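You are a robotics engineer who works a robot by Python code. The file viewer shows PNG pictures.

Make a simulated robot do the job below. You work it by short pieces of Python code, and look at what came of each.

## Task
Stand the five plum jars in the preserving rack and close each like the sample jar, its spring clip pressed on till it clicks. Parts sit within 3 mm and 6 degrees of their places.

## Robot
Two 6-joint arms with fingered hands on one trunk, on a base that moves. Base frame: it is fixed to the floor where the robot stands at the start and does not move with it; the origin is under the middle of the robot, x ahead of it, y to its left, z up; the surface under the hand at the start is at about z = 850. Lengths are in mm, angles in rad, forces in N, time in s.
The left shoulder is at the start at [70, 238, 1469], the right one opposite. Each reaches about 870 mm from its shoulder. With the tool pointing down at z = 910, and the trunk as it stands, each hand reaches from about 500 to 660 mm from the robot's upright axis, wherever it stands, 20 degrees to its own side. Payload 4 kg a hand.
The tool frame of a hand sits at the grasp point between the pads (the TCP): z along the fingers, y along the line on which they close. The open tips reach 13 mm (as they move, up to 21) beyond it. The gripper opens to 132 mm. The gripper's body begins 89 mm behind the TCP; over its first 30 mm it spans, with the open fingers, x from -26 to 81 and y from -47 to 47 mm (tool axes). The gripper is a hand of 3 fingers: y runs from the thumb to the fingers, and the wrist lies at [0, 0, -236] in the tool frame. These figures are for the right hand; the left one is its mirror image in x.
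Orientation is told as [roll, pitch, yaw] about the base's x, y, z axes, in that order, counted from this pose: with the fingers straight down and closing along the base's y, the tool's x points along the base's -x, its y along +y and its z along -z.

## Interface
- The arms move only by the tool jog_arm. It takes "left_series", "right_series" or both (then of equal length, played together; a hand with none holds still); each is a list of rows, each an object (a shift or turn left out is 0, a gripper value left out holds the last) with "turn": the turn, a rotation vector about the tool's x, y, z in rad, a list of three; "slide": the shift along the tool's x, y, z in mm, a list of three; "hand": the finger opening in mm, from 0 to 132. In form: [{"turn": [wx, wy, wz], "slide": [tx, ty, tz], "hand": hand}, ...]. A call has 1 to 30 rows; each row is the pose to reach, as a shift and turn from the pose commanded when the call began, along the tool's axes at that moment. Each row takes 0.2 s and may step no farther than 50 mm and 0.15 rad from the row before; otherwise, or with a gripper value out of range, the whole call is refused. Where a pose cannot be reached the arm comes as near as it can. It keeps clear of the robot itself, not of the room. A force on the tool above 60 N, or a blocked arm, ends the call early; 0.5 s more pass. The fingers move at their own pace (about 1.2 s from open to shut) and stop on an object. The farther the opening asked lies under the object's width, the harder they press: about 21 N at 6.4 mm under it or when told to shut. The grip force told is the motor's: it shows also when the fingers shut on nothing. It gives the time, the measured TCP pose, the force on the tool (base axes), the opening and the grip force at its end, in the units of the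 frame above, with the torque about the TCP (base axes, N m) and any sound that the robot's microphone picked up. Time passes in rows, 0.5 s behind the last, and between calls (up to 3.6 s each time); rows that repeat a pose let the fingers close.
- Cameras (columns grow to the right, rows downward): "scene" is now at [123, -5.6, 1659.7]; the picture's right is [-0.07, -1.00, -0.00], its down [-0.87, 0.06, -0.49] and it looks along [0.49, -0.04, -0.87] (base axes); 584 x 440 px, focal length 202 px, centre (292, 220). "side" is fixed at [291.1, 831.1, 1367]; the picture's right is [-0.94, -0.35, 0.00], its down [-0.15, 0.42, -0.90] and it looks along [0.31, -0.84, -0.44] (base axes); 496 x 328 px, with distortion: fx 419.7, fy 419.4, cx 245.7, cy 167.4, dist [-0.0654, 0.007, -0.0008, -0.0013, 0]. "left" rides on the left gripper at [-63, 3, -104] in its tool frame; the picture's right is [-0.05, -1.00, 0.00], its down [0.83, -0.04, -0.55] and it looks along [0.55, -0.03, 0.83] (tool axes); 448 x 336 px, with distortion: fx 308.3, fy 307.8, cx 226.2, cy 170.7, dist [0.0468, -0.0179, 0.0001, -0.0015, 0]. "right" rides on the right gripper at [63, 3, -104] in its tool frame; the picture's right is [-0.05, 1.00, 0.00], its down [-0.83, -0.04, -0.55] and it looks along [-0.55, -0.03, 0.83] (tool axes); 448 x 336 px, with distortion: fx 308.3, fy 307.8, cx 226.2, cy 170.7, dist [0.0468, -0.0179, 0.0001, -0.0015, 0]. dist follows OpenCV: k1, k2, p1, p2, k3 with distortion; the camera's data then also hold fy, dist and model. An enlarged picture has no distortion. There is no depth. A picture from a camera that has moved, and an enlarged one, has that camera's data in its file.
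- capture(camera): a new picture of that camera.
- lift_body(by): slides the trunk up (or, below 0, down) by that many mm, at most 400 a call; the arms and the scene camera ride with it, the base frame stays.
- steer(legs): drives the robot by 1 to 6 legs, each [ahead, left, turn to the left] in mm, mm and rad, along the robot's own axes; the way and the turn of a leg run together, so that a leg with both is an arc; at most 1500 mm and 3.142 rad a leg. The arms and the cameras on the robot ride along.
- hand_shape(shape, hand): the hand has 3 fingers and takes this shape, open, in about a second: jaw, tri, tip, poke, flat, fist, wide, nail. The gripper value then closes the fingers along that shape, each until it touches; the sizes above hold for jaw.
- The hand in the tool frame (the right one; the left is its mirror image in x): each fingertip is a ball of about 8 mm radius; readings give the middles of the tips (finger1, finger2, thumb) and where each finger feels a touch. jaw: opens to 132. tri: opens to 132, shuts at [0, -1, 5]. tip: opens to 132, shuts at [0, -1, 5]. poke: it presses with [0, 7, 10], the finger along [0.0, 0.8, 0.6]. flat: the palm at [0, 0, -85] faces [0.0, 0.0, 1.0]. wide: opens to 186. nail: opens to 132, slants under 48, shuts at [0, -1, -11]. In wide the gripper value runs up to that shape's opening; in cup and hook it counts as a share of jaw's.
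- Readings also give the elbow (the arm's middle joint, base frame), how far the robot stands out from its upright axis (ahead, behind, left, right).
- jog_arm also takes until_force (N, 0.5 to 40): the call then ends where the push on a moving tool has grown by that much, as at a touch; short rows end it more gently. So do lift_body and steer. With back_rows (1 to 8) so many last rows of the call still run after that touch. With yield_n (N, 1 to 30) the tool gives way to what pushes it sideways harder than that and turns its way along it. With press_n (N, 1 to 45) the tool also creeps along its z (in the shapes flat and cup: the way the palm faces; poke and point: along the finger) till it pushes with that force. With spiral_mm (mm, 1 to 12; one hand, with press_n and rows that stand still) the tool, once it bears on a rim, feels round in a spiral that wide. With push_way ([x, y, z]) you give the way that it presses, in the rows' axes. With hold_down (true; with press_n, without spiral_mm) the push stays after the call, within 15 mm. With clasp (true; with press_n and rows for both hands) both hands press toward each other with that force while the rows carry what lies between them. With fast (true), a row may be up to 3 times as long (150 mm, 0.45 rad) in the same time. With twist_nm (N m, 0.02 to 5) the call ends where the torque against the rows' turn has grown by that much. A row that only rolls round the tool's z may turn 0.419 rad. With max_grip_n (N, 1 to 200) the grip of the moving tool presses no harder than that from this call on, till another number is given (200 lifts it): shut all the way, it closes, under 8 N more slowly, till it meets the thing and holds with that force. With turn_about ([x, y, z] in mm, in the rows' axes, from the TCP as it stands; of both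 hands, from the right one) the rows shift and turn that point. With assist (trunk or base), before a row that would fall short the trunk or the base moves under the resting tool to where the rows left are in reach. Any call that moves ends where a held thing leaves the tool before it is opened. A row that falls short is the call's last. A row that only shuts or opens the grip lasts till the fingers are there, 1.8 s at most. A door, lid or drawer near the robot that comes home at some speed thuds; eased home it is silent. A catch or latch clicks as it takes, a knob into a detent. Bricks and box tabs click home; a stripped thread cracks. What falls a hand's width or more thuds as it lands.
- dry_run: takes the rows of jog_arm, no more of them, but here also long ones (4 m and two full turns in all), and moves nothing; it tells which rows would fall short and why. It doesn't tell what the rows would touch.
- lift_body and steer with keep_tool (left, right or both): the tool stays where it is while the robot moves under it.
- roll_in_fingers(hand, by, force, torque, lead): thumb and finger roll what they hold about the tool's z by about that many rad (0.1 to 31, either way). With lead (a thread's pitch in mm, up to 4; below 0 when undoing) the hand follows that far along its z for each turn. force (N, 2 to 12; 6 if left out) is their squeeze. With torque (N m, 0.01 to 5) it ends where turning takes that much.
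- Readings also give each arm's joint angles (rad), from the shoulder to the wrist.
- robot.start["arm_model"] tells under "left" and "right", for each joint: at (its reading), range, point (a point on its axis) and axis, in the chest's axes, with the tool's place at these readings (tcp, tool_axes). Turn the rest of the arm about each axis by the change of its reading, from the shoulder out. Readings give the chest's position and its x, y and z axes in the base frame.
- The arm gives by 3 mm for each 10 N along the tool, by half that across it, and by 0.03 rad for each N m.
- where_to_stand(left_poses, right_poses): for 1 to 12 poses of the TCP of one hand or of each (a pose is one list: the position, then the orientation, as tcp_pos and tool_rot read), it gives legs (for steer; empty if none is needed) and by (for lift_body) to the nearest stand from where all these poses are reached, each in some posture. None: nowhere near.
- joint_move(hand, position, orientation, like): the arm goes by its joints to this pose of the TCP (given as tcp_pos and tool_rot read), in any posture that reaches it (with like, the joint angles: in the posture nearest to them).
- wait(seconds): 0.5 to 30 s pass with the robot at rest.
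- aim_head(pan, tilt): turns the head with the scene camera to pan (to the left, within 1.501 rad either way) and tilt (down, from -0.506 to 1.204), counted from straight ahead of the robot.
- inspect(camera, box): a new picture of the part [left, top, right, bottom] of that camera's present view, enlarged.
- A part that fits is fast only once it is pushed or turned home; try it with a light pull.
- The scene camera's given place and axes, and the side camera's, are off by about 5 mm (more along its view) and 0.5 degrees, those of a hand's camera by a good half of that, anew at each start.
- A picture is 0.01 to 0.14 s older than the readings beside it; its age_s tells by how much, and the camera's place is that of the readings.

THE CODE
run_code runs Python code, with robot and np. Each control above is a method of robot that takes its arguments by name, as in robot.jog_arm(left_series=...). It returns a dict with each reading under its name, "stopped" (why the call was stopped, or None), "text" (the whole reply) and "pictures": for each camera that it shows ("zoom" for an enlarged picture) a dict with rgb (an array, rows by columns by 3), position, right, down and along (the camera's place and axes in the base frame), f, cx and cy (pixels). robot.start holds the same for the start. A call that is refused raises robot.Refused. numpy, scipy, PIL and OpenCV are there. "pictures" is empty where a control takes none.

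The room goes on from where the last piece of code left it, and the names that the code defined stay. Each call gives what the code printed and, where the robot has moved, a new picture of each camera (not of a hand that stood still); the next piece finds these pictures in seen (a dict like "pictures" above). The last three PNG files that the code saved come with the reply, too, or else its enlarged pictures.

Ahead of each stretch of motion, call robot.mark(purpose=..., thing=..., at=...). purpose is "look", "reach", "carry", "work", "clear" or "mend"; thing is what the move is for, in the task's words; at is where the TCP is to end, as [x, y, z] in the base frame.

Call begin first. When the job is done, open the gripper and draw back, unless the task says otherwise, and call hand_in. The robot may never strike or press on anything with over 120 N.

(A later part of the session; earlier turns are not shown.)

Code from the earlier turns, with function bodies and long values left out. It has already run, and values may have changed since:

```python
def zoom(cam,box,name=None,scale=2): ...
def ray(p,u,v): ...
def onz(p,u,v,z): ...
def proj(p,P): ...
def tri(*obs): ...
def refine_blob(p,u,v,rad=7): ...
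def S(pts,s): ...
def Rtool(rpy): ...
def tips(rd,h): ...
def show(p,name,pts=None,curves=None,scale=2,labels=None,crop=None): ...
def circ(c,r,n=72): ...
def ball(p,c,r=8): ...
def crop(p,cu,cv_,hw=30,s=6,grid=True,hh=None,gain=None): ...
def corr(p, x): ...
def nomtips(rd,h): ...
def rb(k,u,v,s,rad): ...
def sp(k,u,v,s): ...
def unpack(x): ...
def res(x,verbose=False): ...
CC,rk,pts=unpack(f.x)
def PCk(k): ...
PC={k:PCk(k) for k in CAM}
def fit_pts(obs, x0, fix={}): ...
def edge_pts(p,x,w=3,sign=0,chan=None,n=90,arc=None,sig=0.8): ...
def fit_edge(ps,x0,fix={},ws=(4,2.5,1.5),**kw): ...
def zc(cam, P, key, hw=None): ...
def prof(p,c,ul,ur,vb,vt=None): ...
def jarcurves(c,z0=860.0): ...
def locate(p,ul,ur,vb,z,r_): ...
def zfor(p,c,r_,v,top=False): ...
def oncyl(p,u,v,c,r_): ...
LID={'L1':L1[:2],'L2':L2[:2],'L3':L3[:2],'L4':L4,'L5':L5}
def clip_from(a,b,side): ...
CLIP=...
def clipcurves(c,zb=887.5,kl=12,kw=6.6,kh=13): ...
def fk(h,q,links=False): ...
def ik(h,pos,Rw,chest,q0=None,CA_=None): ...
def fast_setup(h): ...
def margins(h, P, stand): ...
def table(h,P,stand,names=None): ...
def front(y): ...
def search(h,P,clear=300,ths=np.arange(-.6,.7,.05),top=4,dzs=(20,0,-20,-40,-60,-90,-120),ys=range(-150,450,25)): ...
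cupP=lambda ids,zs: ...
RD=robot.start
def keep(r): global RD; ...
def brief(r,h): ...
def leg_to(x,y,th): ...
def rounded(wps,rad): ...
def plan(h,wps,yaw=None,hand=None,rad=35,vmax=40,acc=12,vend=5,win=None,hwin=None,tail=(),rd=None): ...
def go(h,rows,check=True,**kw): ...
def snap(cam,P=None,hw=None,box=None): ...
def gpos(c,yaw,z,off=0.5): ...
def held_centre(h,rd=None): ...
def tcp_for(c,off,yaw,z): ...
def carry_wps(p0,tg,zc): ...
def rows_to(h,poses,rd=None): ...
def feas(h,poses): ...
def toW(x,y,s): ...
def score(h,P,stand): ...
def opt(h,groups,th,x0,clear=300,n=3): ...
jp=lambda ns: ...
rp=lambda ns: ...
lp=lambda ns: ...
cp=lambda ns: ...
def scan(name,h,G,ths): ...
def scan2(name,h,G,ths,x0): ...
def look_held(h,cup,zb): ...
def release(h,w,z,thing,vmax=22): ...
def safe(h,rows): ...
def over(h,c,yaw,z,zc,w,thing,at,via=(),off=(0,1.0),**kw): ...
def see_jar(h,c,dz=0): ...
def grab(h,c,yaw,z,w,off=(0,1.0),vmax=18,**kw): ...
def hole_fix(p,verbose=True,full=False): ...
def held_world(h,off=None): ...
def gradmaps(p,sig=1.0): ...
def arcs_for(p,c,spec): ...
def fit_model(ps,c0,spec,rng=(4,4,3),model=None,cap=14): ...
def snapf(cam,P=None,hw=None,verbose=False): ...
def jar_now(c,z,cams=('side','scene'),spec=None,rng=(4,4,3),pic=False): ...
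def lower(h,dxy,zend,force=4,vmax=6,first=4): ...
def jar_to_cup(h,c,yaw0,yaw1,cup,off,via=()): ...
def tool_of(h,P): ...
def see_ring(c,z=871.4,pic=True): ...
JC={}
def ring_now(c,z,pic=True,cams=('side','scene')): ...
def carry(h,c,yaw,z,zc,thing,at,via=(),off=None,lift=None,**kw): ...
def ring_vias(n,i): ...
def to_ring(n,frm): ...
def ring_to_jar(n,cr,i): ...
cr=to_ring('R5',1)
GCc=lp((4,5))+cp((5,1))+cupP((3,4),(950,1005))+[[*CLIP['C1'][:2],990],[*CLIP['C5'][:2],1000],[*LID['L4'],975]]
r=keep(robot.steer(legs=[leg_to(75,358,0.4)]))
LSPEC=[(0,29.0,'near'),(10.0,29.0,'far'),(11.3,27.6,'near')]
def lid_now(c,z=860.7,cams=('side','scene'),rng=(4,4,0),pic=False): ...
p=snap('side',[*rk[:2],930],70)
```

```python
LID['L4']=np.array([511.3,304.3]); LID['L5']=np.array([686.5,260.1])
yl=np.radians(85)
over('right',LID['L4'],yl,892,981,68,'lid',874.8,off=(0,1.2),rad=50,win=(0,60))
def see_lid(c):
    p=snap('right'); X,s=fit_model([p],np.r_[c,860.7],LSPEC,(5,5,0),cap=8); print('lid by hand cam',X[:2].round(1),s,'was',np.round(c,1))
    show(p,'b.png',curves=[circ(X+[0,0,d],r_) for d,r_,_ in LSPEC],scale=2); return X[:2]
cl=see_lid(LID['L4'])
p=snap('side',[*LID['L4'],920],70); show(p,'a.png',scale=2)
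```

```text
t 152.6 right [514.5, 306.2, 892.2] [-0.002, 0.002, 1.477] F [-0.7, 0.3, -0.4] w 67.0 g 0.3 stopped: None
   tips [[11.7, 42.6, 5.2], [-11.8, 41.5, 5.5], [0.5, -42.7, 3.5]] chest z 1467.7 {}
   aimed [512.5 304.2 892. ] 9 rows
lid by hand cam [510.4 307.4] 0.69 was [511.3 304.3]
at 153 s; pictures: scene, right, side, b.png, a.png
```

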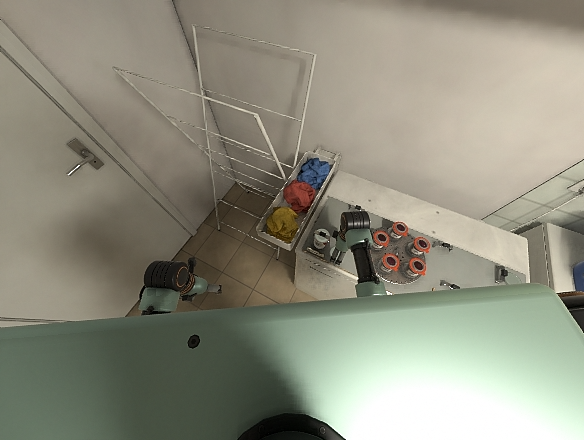

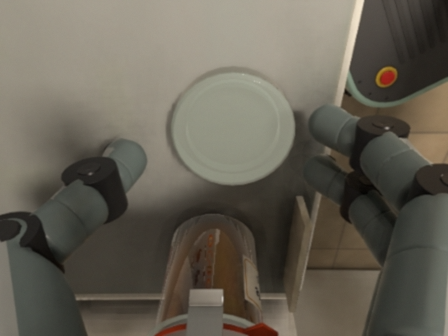

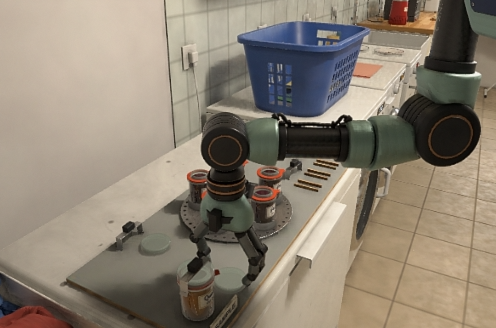

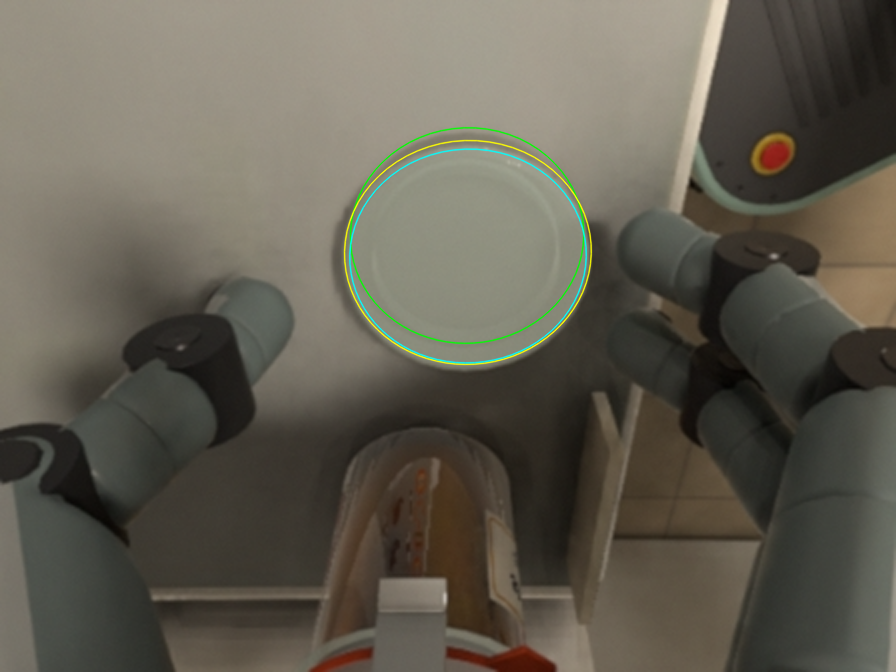

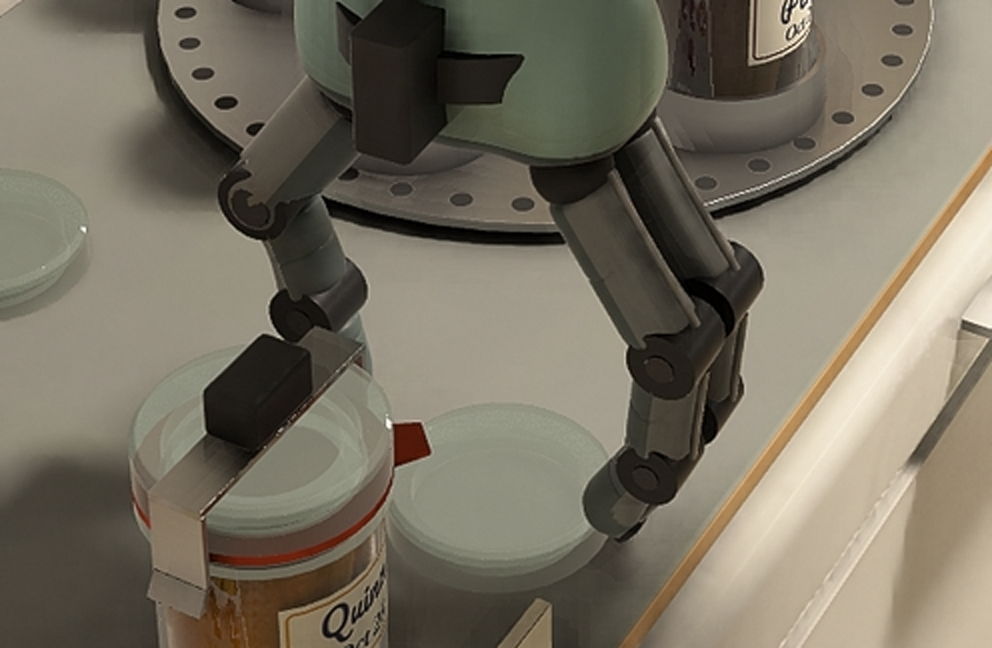

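```python
TP=tips(RD,'right')
p=snap('side',[*LID['L4'],890]); show(p,'a.png',curves=[ball(p,t) for t in TP],scale=2.4)
p=snapf('scene',[*LID['L4'],890]); show(p,'c.png',curves=[ball(p,t) for t in TP],scale=3,crop=(500,350,1250,950))
p=snap('right',[*LID['L4'],866],90); show(p,'b.png',curves=[circ([*cl,860.7+d],r_) for d,r_,_ in LSPEC],scale=2.4)
```

```text
at 153 s; pictures: a.png, c.png, b.png
```

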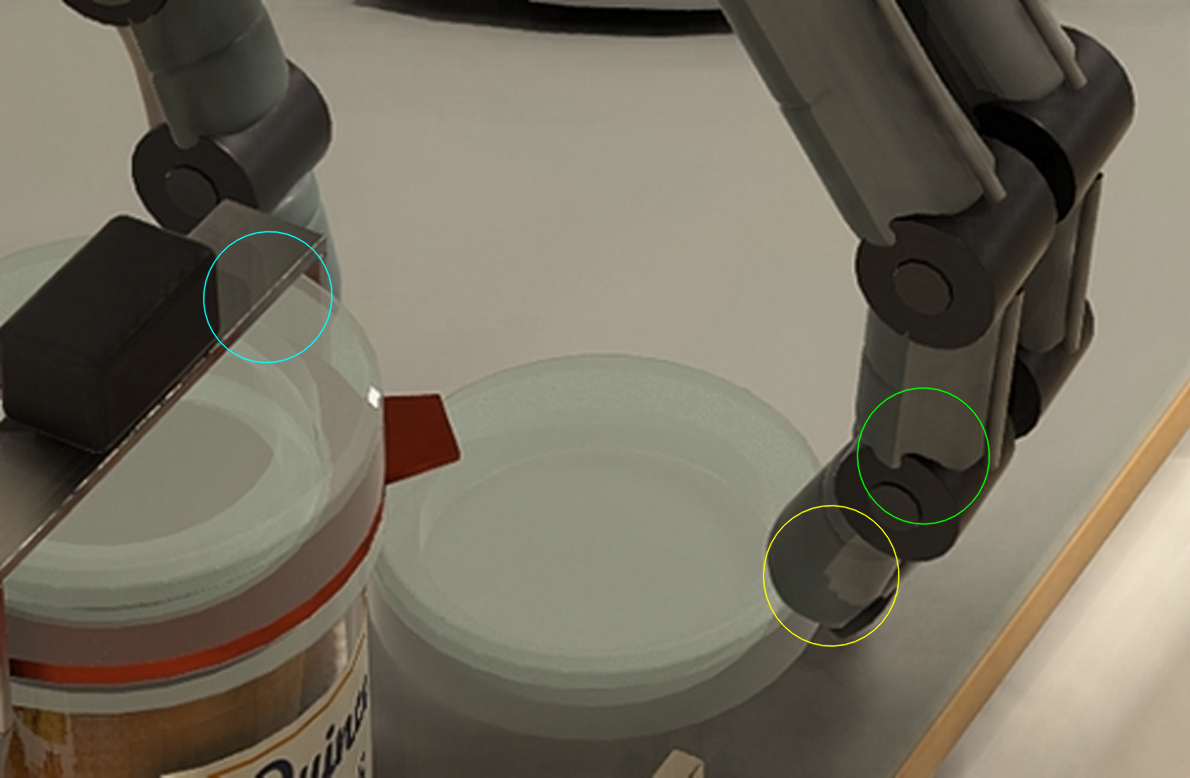

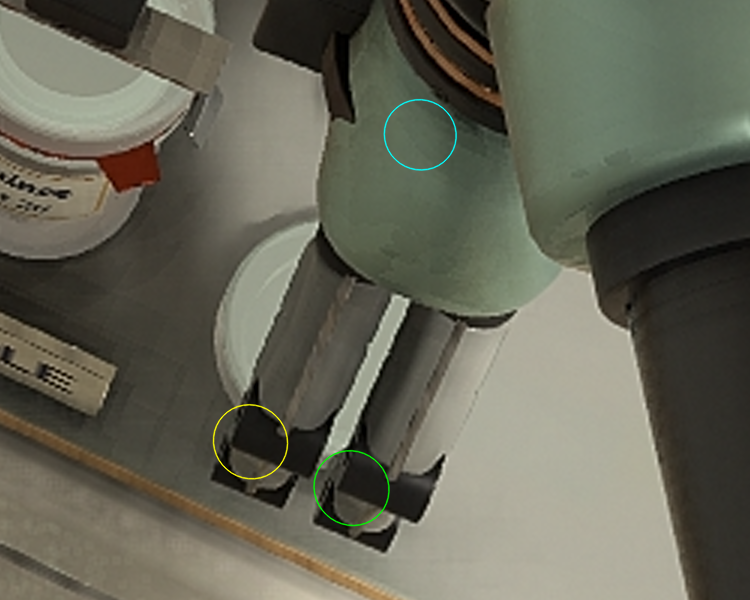

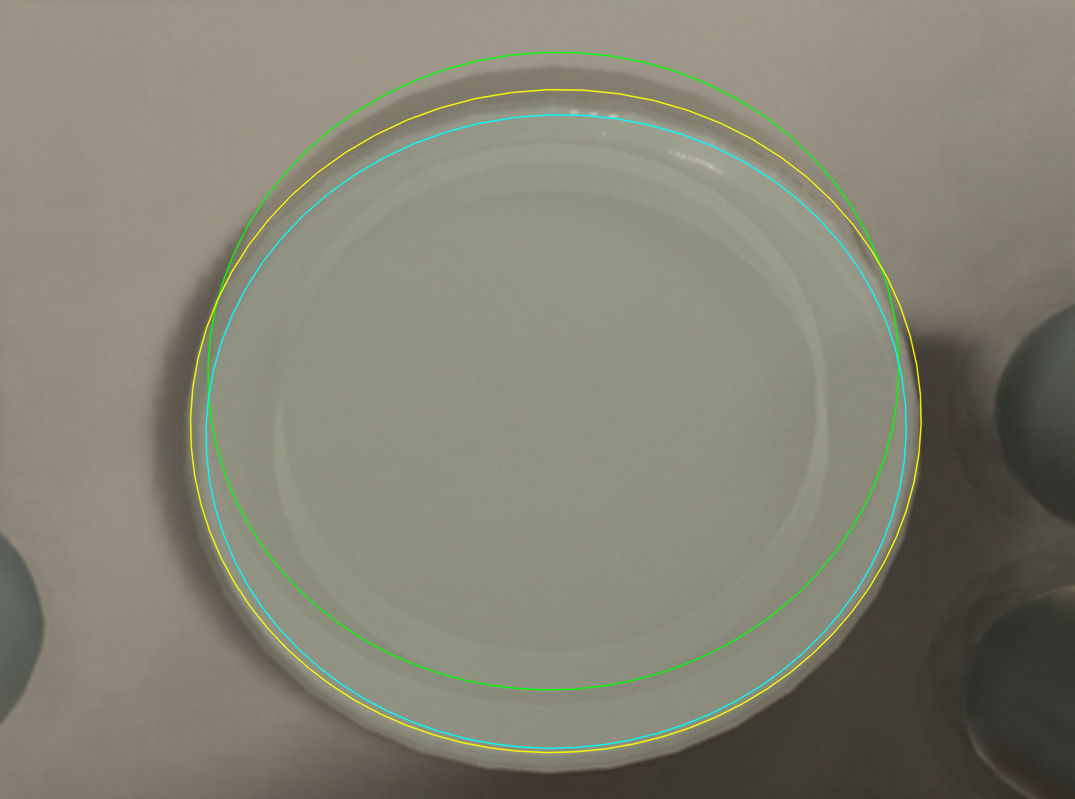

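```python
def pinch(c,yaw,z,off,force,lo,hi,w=40):
    grab('right',c,yaw,z,w,off=off,vmax=6,until_force=2.5,max_grip_n=force)
    if RD['stopped']:
        assert RD['right_tcp_pos'][2]<z+2.5
        go('right',[{'hand':w}],check=False,max_grip_n=force)
    assert lo<RD['right_gripper_width']<hi and all(t is not None for t in RD['right_touch'])
LOFF=(0.0,1.7)
pinch(cl,yl,875,(0,1.2),8,48,55)
p=snap('right',[*LID['L4'],866],100); show(p,'c.png',scale=2)
carry('right',JC[3][:2],np.radians(40),968,982,'lid',954,off=LOFF,rad=[40,14],vmax=36,acc=10,win=(85,10))
z=RD['right_tcp_pos'][2]; P=held_world('right',LOFF)
X,s=lid_now(P[:2],z-14.2,rng=(4,4,3),pic=True); print('lid',X.round(1),s,'readings',P.round(1),'jar',JC[3])
p=snap('right'); print(hole_fix(p))
Xl,s=fit_model([p],np.r_[P[:2],z-14.2],LSPEC,(4,4,0),cap=8); print('lid by hand cam',Xl.round(1),s,tool_of('right',Xl).round(1))
show(p,'b.png',curves=[circ(Xl+[0,0,d],r_) for d,r_,_ in LSPEC]+[circ([*JC[3][:2],940.3],28.9)],scale=2)
```

```text
t 154.7 right [510.4, 307.5, 874.6] [-0.001, 0.002, 1.484] F [-0.7, 0.0, -0.2] w 50.4 g 8.1 stopped: None
   tips [[12.5, 33.7, 4.9], [-11.9, 34.1, 5.6], [-0.4, -33.7, 4.9]] chest z 1467.7 {'right_touch': [[10.2, 28.9, 6.2], [-9.0, 27.6, 5.2], [0.1, -27.3, 4.2]]}
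   aimed [511.6 307.3 875. ]
t 157.7 right [518.7, 114.8, 966.4] [0.007, -0.002, 0.708] F [0.2, 1.0, -0.9] w 50.0 g 8.1 stopped: None
   tips [[12.5, 33.7, 4.9], [-12.3, 33.0, 4.3], [-0.4, -33.7, 4.9]] chest z 1468.2 {'right_touch': [[10.4, 27.5, 6.2], [-9.3, 28.2, 4.5], [0.0, -27.9, 6.1]]}
   aimed [515.8 117.4 968. ] 13 rows
lid [516.  113.6 951.4] 0.56 readings [517.6 116.1 962.4] jar [514.70024846 118.70897366 867.25      ]
   holes 10 shift [-1.17 -2.2 ] mad [0.09 0.12]
[-1.16599751 -2.1957793 ]
lid by hand cam [516.5 115.9 952.2] 0.77 [ 1.   2.2 14.2]
at 158 s; pictures: scene, right, side, a.png, c.png, b.png
```

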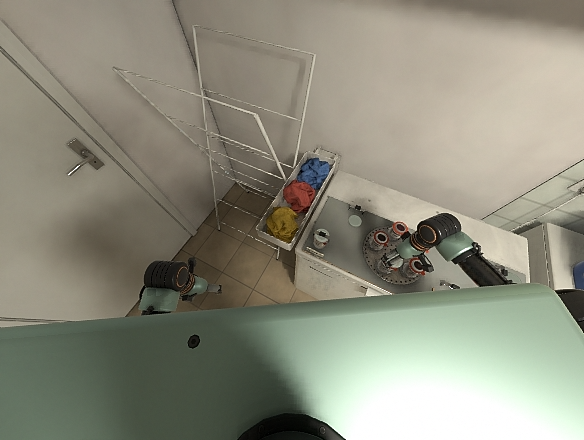

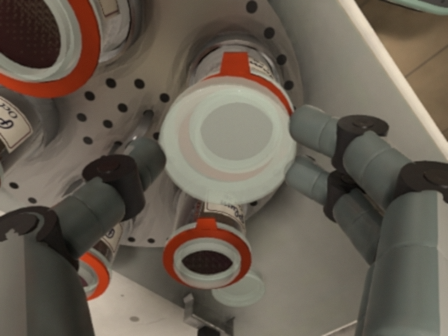

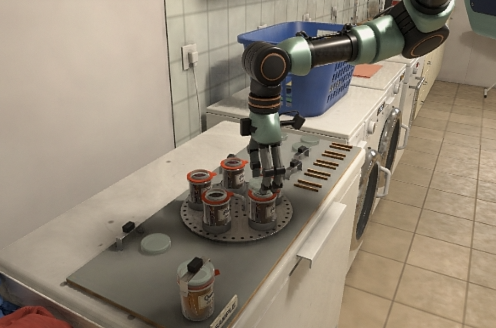

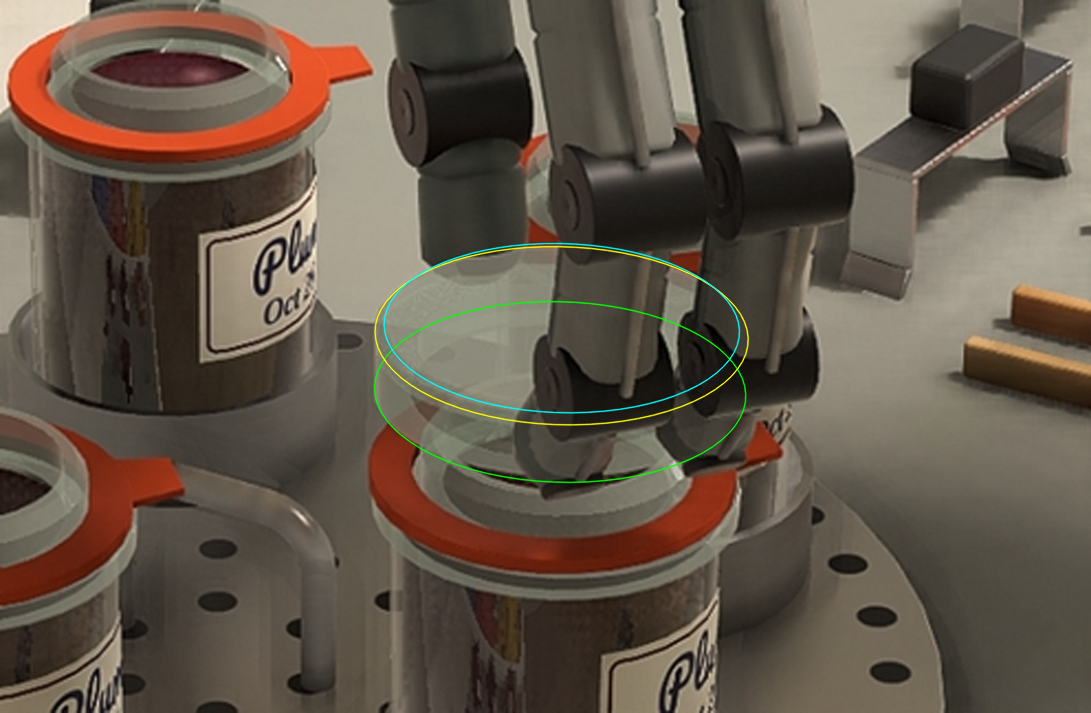

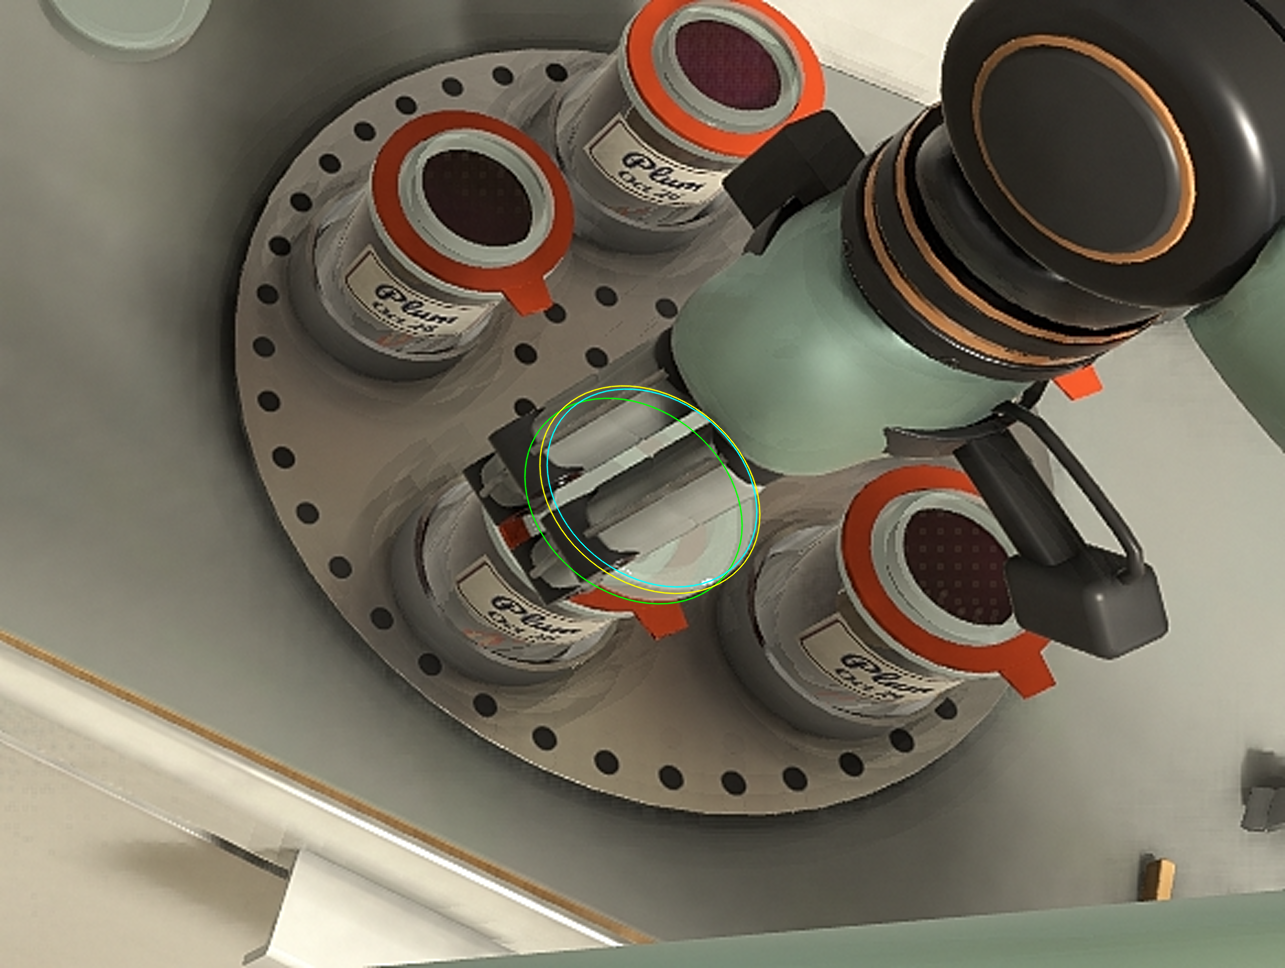

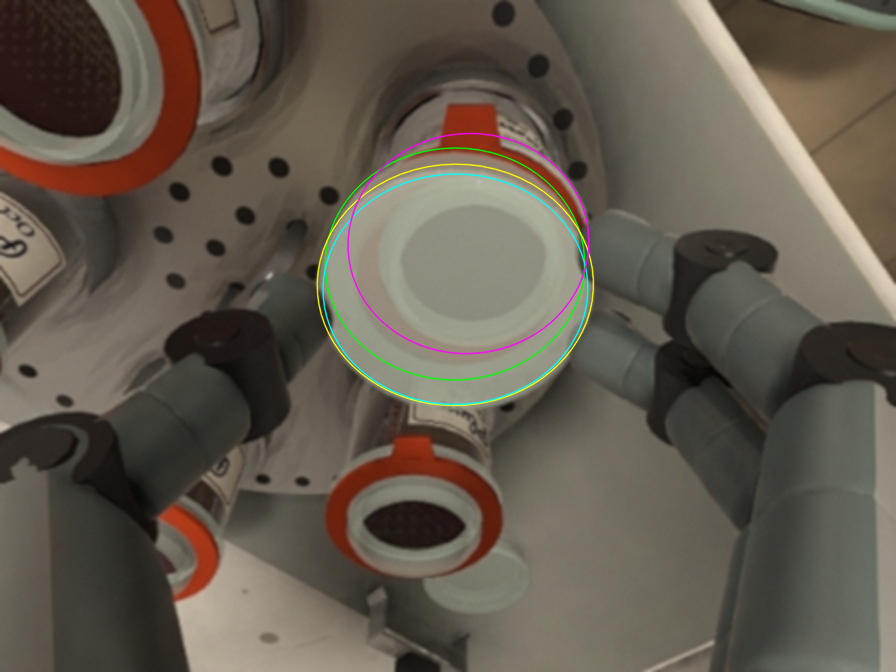

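```python
RSPEC=[(73.3,28.9,'far'),(70.7,28.9,'near'),(73.3,21.8,'near'),(66.8,29.0,'near')]
Xj,s=jar_now(JC[3][:2],867.2,spec=RSPEC,rng=(3,3,0)); print(Xj,s)
d=(Xj[:2]+JC[3][:2])/2-np.array([515.7,113.65]); print(d)
lower('right',d,951,force=3,vmax=4,first=1.5)
p=snap('side',[*JC[3][:2],940]); show(p,'a.png',scale=2.4)
```

```text
[515.07524846 118.95897366 867.2       ] 0.63
[-0.81225154  5.18397366]
t 159.5 right [516.7, 117.9, 954.0] [0.006, 0.001, 0.701] F [0.3, -0.3, 1.9] w 50.0 g 8.4 stopped: stopped in row 5 (right hand): the force on the tool changed by as much as was asked; the commanded pose now lies on the row's line, as far along as the tool got
   tips [[12.5, 33.7, 4.9], [-12.3, 33.0, 4.3], [-0.4, -33.7, 4.9]] chest z 1468.2 {'right_touch': [[10.7, 28.3, 5.9], [-8.7, 27.9, 3.6], [-0.5, -26.7, 4.4]]}
at 160 s; pictures: scene, right, side, a.png
```

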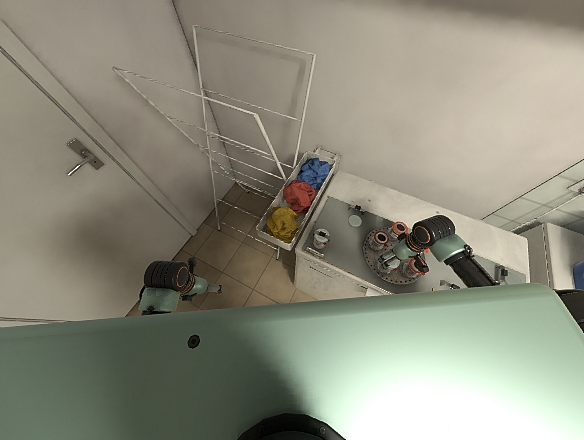

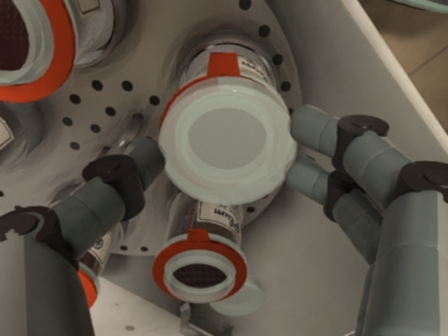

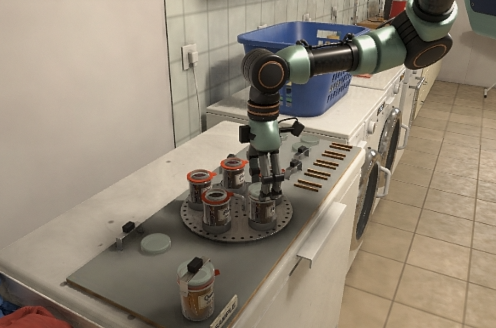

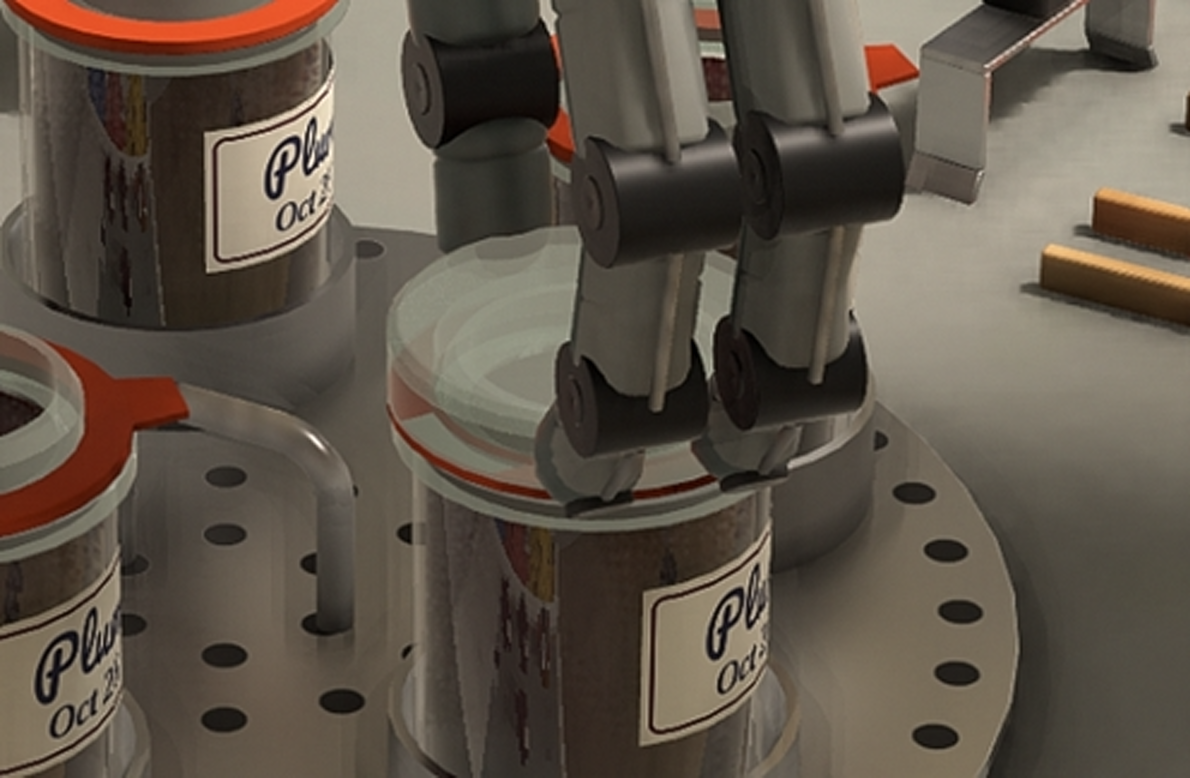

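```python
release('right',66,978,'lid')
yl=np.radians(-6)
over('right',LID['L5'],yl,892,979,68,'lid',875,off=(0,1.2),rad=40,win=(0,60))
cl=see_lid(LID['L5']); print(hole_fix(snap('right')))
p=snap('side',[*JC[3][:2],935]); show(p,'a.png',scale=2.4)
print(lid_now(JC[3][:2],940.3,rng=(3,3,3)))
```

```text
t 161.6 right [516.1, 120.9, 977.0] [0.007, -0.002, 0.698] F [0.3, 0.3, 0.1] w 65.1 g 0.0 stopped: None
   tips [[12.3, 40.6, 5.6], [-12.6, 42.0, 5.1], [-0.6, -42.5, 4.3]] chest z 1468.2 {}
t 164.3 right [685.0, 259.4, 892.6] [0.0, 0.003, -0.098] F [0.5, 0.4, 0.1] w 68.0 g 0.1 stopped: None
   tips [[12.3, 40.6, 5.6], [-11.8, 41.6, 4.9], [0.2, -43.2, 3.6]] chest z 1467.4 {}
   aimed [686.4 258.9 892. ] 12 rows
lid by hand cam [687.8 261.7] 0.68 was [686.5 260.1]
   holes: too few 0
None
(array([514.32524846, 120.33397366, 941.05      ]), 0.55)
at 164 s; pictures: scene, right, side, b.png, a.png
```

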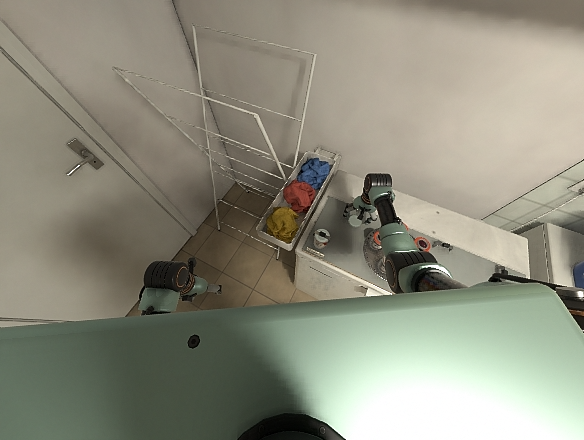

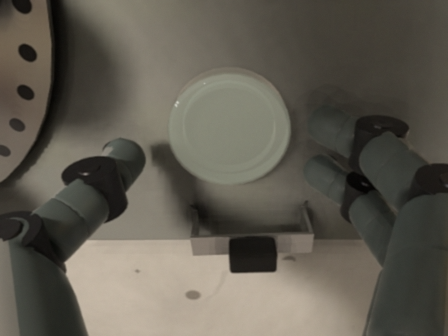

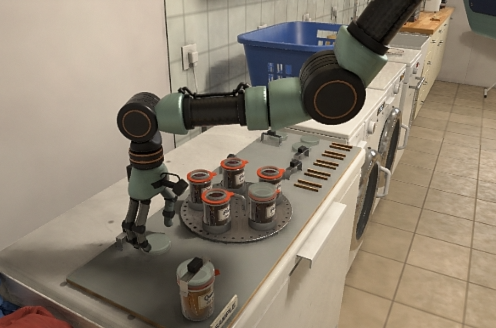

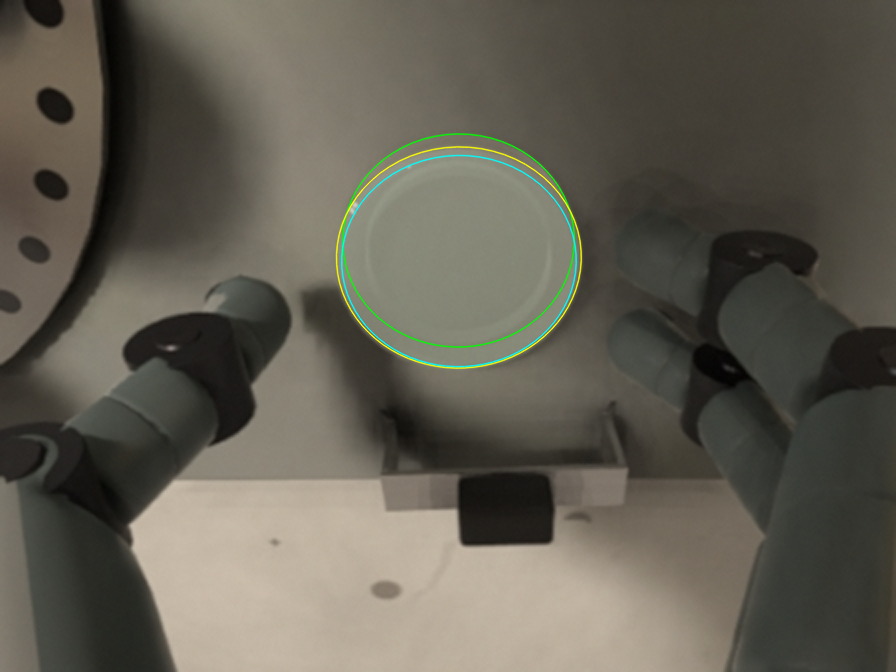

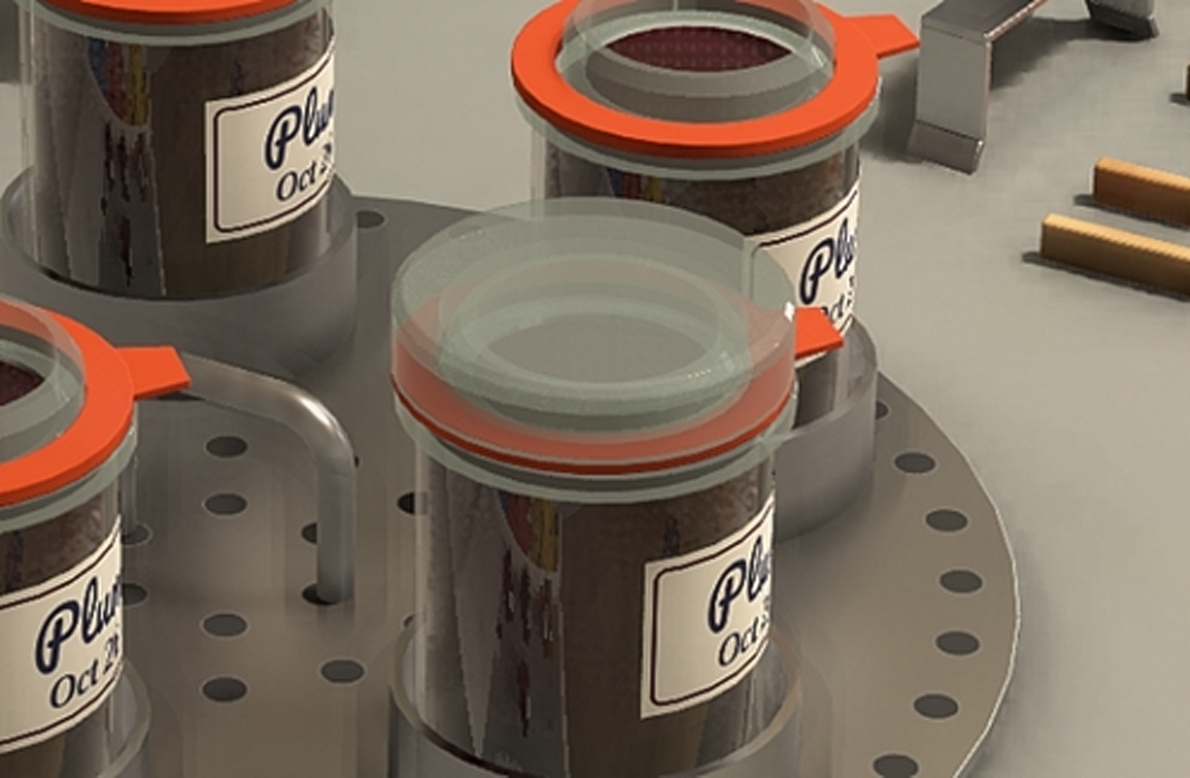

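```python
LOFF=(0.6,2.0)
def lid_to_jar(cl,yl,i,yp,zc=982,win=(40,10),**kw):
    pinch(cl,yl,875,(0,1.2),8,48,55)
    a=dict(rad=[40,14],vmax=36,acc=10,win=win); a.update(kw)
    carry('right',JC[i][:2],yp,969,zc,'lid',954,off=LOFF,**a)
    assert 48<RD['right_gripper_width']<55
    z=RD['right_tcp_pos'][2]; P=held_world('right',LOFF)
    X,s=lid_now(P[:2],z-14.2,rng=(4,4,2),pic=True)
    p=snap('right'); m=hole_fix(p)
    Xl,sl=fit_model([p],np.r_[P[:2],z-14.2],LSPEC,(3,3,0),cap=8)
    Xj,sj=jar_now(JC[i][:2],867.2,spec=RSPEC,rng=(2.5,2.5,0))
    print('   lid: fixed cams',X.round(1),s,'hand cam',(Xl[:2]+(0 if m is None else m)).round(1),sl,'tool',tool_of('right',Xl).round(1),'jar',Xj.round(1),sj,JC[i].round(1))
    return X,s,(None if m is None else Xl[:2]+m),Xj,sj
def lid_down(i,res):
    X,s,Xh,Xj,sj=res
    c=X[:2] if Xh is None else ((X[:2]+Xh)/2 if s>0.45 and np.linalg.norm(X[:2]-Xh)<2 else Xh)
    j=(Xj[:2]+JC[i][:2])/2 if sj>0.5 else JC[i][:2]
    d=j-c; print('   corr',d.round(1)); assert np.linalg.norm(d)<6.5
    lower('right',d,951,force=3,vmax=4,first=2.5)
    assert RD['right_tcp_pos'][2]<956.5
    p=snap('side',[*JC[i][:2],940]); show(p,'b.png',scale=2.4)
res_=lid_to_jar(cl,yl,4,np.radians(-88),win=(45,8))
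lid_down(4,res_)
```

```text
t 166.6 right [689.3, 261.2, 875.5] [-0.005, -0.006, -0.106] F [-0.7, 0.8, -0.3] w 51.7 g 8.1 stopped: None
   tips [[12.2, 33.7, 4.6], [-11.7, 32.4, 5.4], [-0.3, -33.4, 3.6]] chest z 1467.4 {'right_touch': [[10.3, 28.3, 5.1], [-8.5, 27.6, 5.1], [0.3, -28.2, 5.0]]}
   aimed [687.6 260.5 875. ]
t 170.3 right [597.0, 159.8, 969.2] [-0.002, 0.003, -1.536] F [0.6, 0.0, 0.3] w 51.3 g 7.9 stopped: None
   tips [[12.2, 33.7, 4.6], [-11.7, 32.4, 5.4], [0.0, -35.0, 3.4]] chest z 1468.4 {'right_touch': [[10.2, 27.5, 4.5], [-7.8, 26.6, 5.2], [0.7, -27.6, 4.6]]}
   aimed [597.4 160.6 969. ] 16 rows
   holes 16 shift [1.19 1.05] mad [0.46 0.25]
   lid: fixed cams [596.8 161.5 954.9] 0.63 hand cam [596.7 161.4] 0.81 tool [ 0.6 -1.5 14.2] jar [599.4 162.1 867.2] 0.69 [599.4 161.3 866.4]
   corr [2.6 0.2]
t 172.0 right [600.6, 159.7, 953.9] [-0.002, 0.003, -1.536] F [0.3, -0.4, 1.7] w 51.7 g 8.0 stopped: stopped in row 5 (right hand): the force on the tool changed by as much as was asked; the commanded pose now lies on the row's line, as far along as the tool got
   tips [[12.2, 33.7, 4.6], [-12.1, 32.2, 5.0], [0.0, -35.0, 3.4]] chest z 1468.3 {'right_touch': [[9.3, 27.8, 5.4], [-7.4, 27.0, 5.0], [0.9, -27.8, 3.8]]}
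at 172 s; pictures: scene, right, side, a.png, c.png, b.png
```

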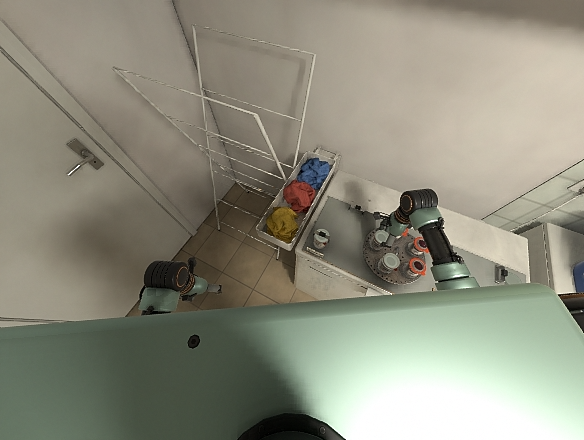

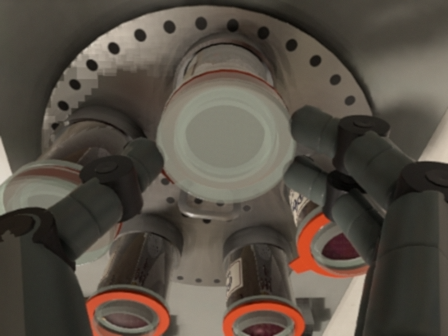

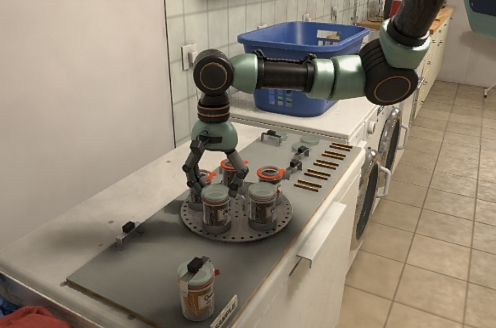

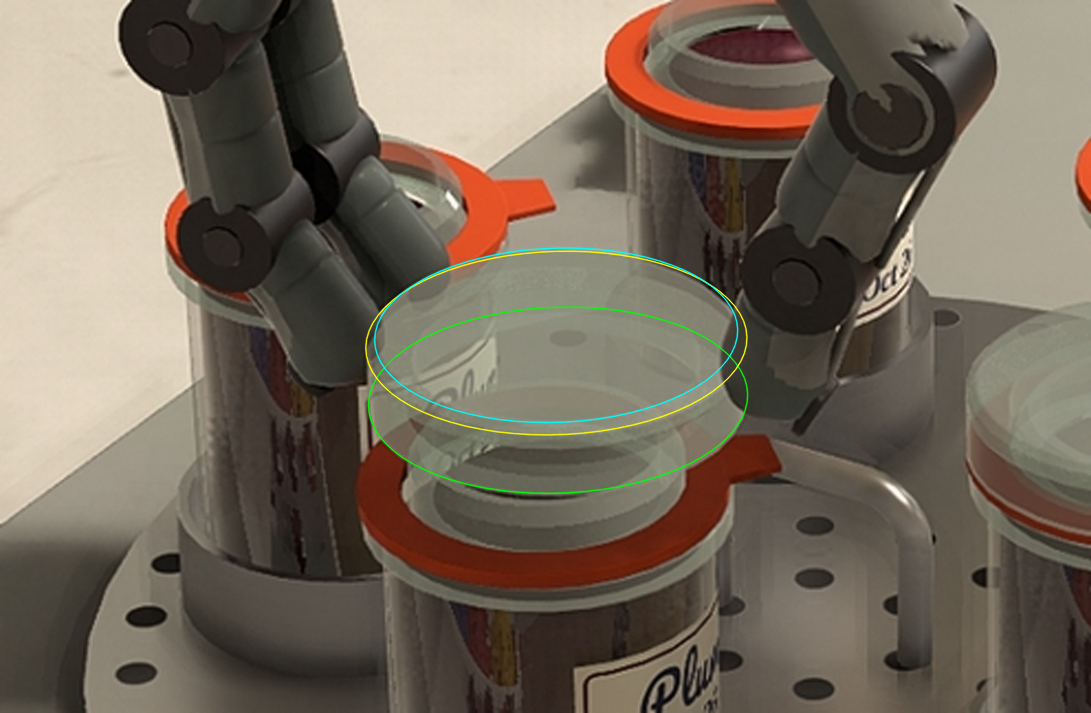

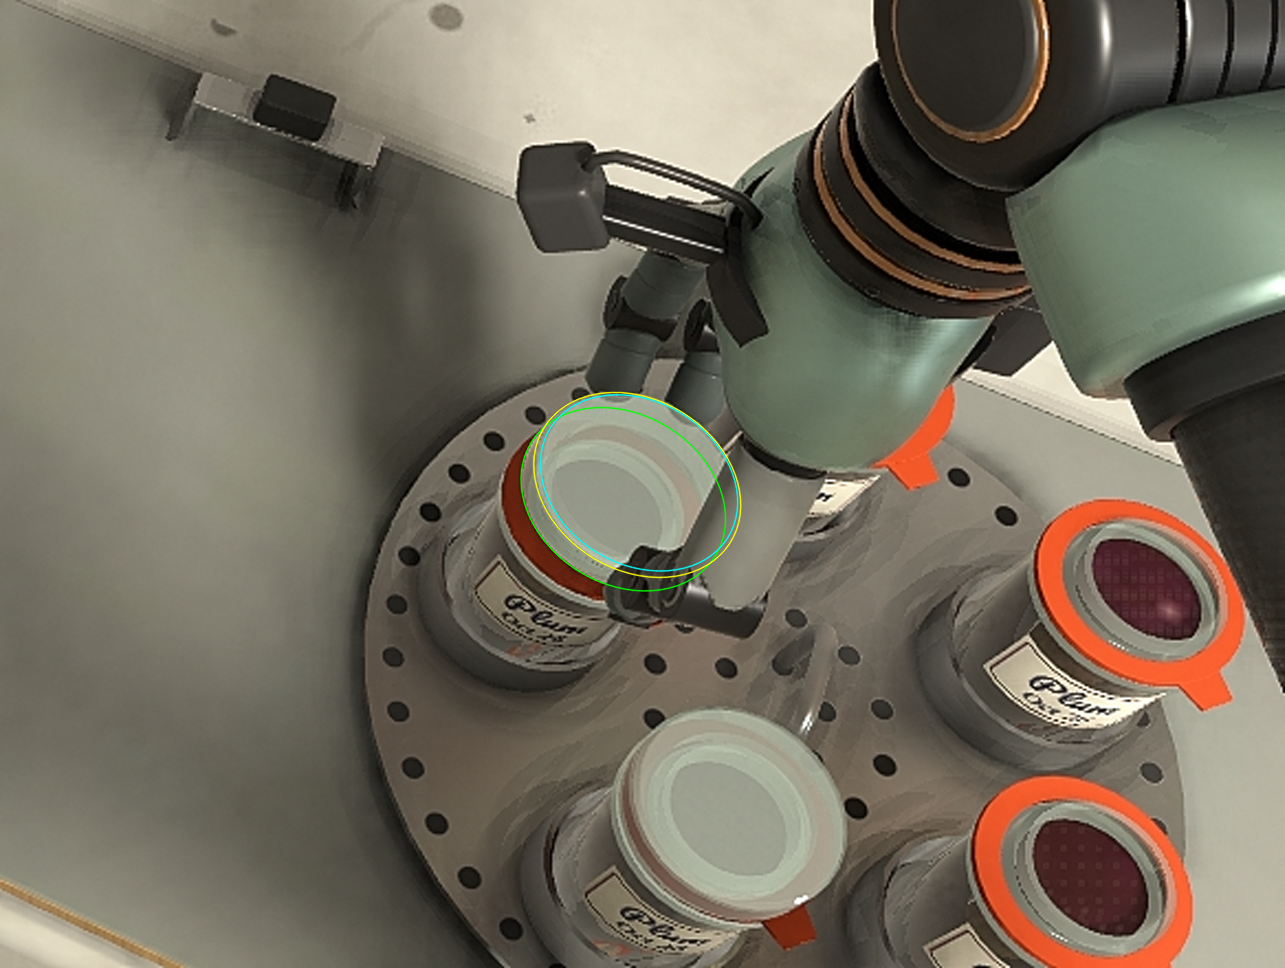

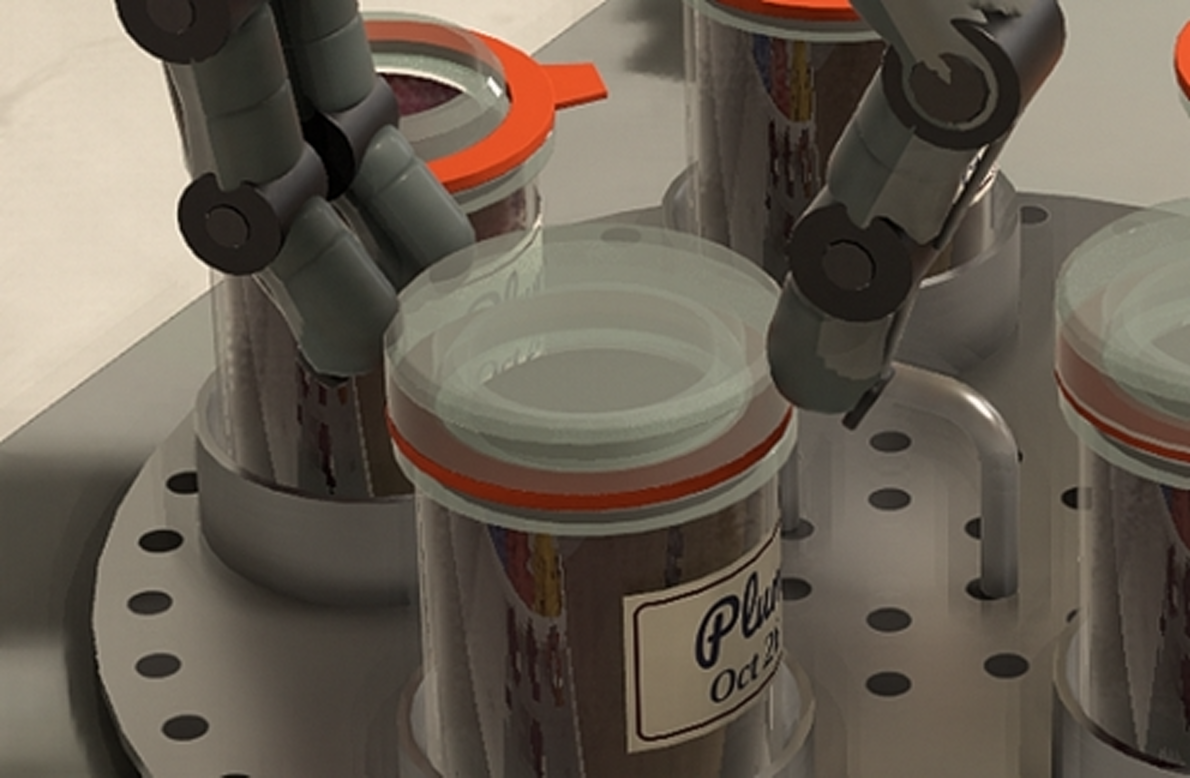

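```python
def clip_model(th,parts=('bridge','knob')):
    d=np.array([np.cos(th),np.sin(th),0]); n=np.array([-d[1],d[0],0]); up=np.array([0,0,1.])
    def seg(a,b,k): t=np.linspace(.1,.9,k)[:,None]; return a+(b-a)*t,np.tile((b-a)/np.linalg.norm(b-a),(k,1))
    def model(p):
        Sg=[]
        for s in (1,-1):
            Sg.append(seg(s*31.5*d-6.6*n,s*31.5*d+6.6*n,10))
            for w in (1,-1): Sg.append(seg(s*13*d+w*6.6*n,s*31.5*d+w*6.6*n,8))
            Sg.append(seg(s*11.6*d-5.5*n+12.3*up,s*11.6*d+5.5*n+12.3*up,6)); Sg.append(seg(-11*d+s*5.8*n+12.3*up,11*d+s*5.8*n+12.3*up,8))
        return np.vstack([a for a,b in Sg]),np.vstack([b for a,b in Sg])
    return model
def clip_fit(ps,c,z,rng=(3,3,0),dth=(-2,-1,0,1,2)):
    best=None
    for a in dth:
        th=c[2]+np.radians(a); X,s=fit_model(ps,np.array([c[0],c[1],z],float),None,rng,model=clip_model(th),cap=18)
        if best is None or s>best[2]: best=(X,th,s)
    return best
c=CLIP['C5']; ps=[snapf('side',[*c[:2],885]),snapf('scene',[*c[:2],885])]
X,th,s=clip_fit(ps,c,887.5,(3,3,1)); print(X,np.degrees(th),s,c); CLIP['C5']=np.r_[X[:2],th]
show(ps[1],'c.png',curves=clipcurves(CLIP['C5'],X[2]),scale=3,crop=(600,450,1200,850))
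release('right',64,975,'lid')
yc=CLIP['C5'][2]-np.pi
over('right',CLIP['C5'][:2],yc,920,976,28,'spring clip',901,off=(0,0),rad=40,win=(0,30))
def see_clip(c):
    p=snap('right'); X,th,s=clip_fit([p],c,887.5,(5,5,0),dth=(-1.5,0,1.5)); print('clip by hand cam',X.round(1),np.degrees(th).round(1),s,'was',np.round(c[:2],1),np.degrees(c[2]).round(1))
    show(p,'b.png',curves=clipcurves([*X[:2],th]),scale=2.4); return np.r_[X[:2],th]
cc5=see_clip(CLIP['C5'])
TP=tips(RD,'right'); p=snap('side',[*c[:2],900]); show(p,'a.png',curves=[ball(p,t) for t in TP],scale=2.4)
```

```text
[743.32781456 264.35788248 887.75      ] 84.15996058136624 0.68 [742.70281456 264.73288248   1.46886841]
t 173.8 right [599.4, 158.2, 975.3] [-0.002, 0.003, -1.536] F [0.2, 0.2, -0.3] w 63.1 g 0.1 stopped: None
   tips [[11.9, 40.1, 5.2], [-12.3, 38.7, 4.9], [-0.4, -41.2, 3.8]] chest z 1468.4 {}
t 176.4 right [742.6, 265.5, 920.3] [-0.001, 0.001, -1.673] F [-0.1, -0.6, -0.1] w 29.0 g 0.2 stopped: None
   tips [[12.0, 22.1, 5.0], [-12.1, 22.1, 5.5], [0.0, -23.4, 3.8]] chest z 1467.5 {}
   aimed [743.3 264.4 920. ] 10 rows
clip by hand cam [742.5 264.  887.5] 84.2 0.4 was [743.3 264.4] 84.2
at 176 s; pictures: scene, right, side, c.png, b.png, a.png
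```

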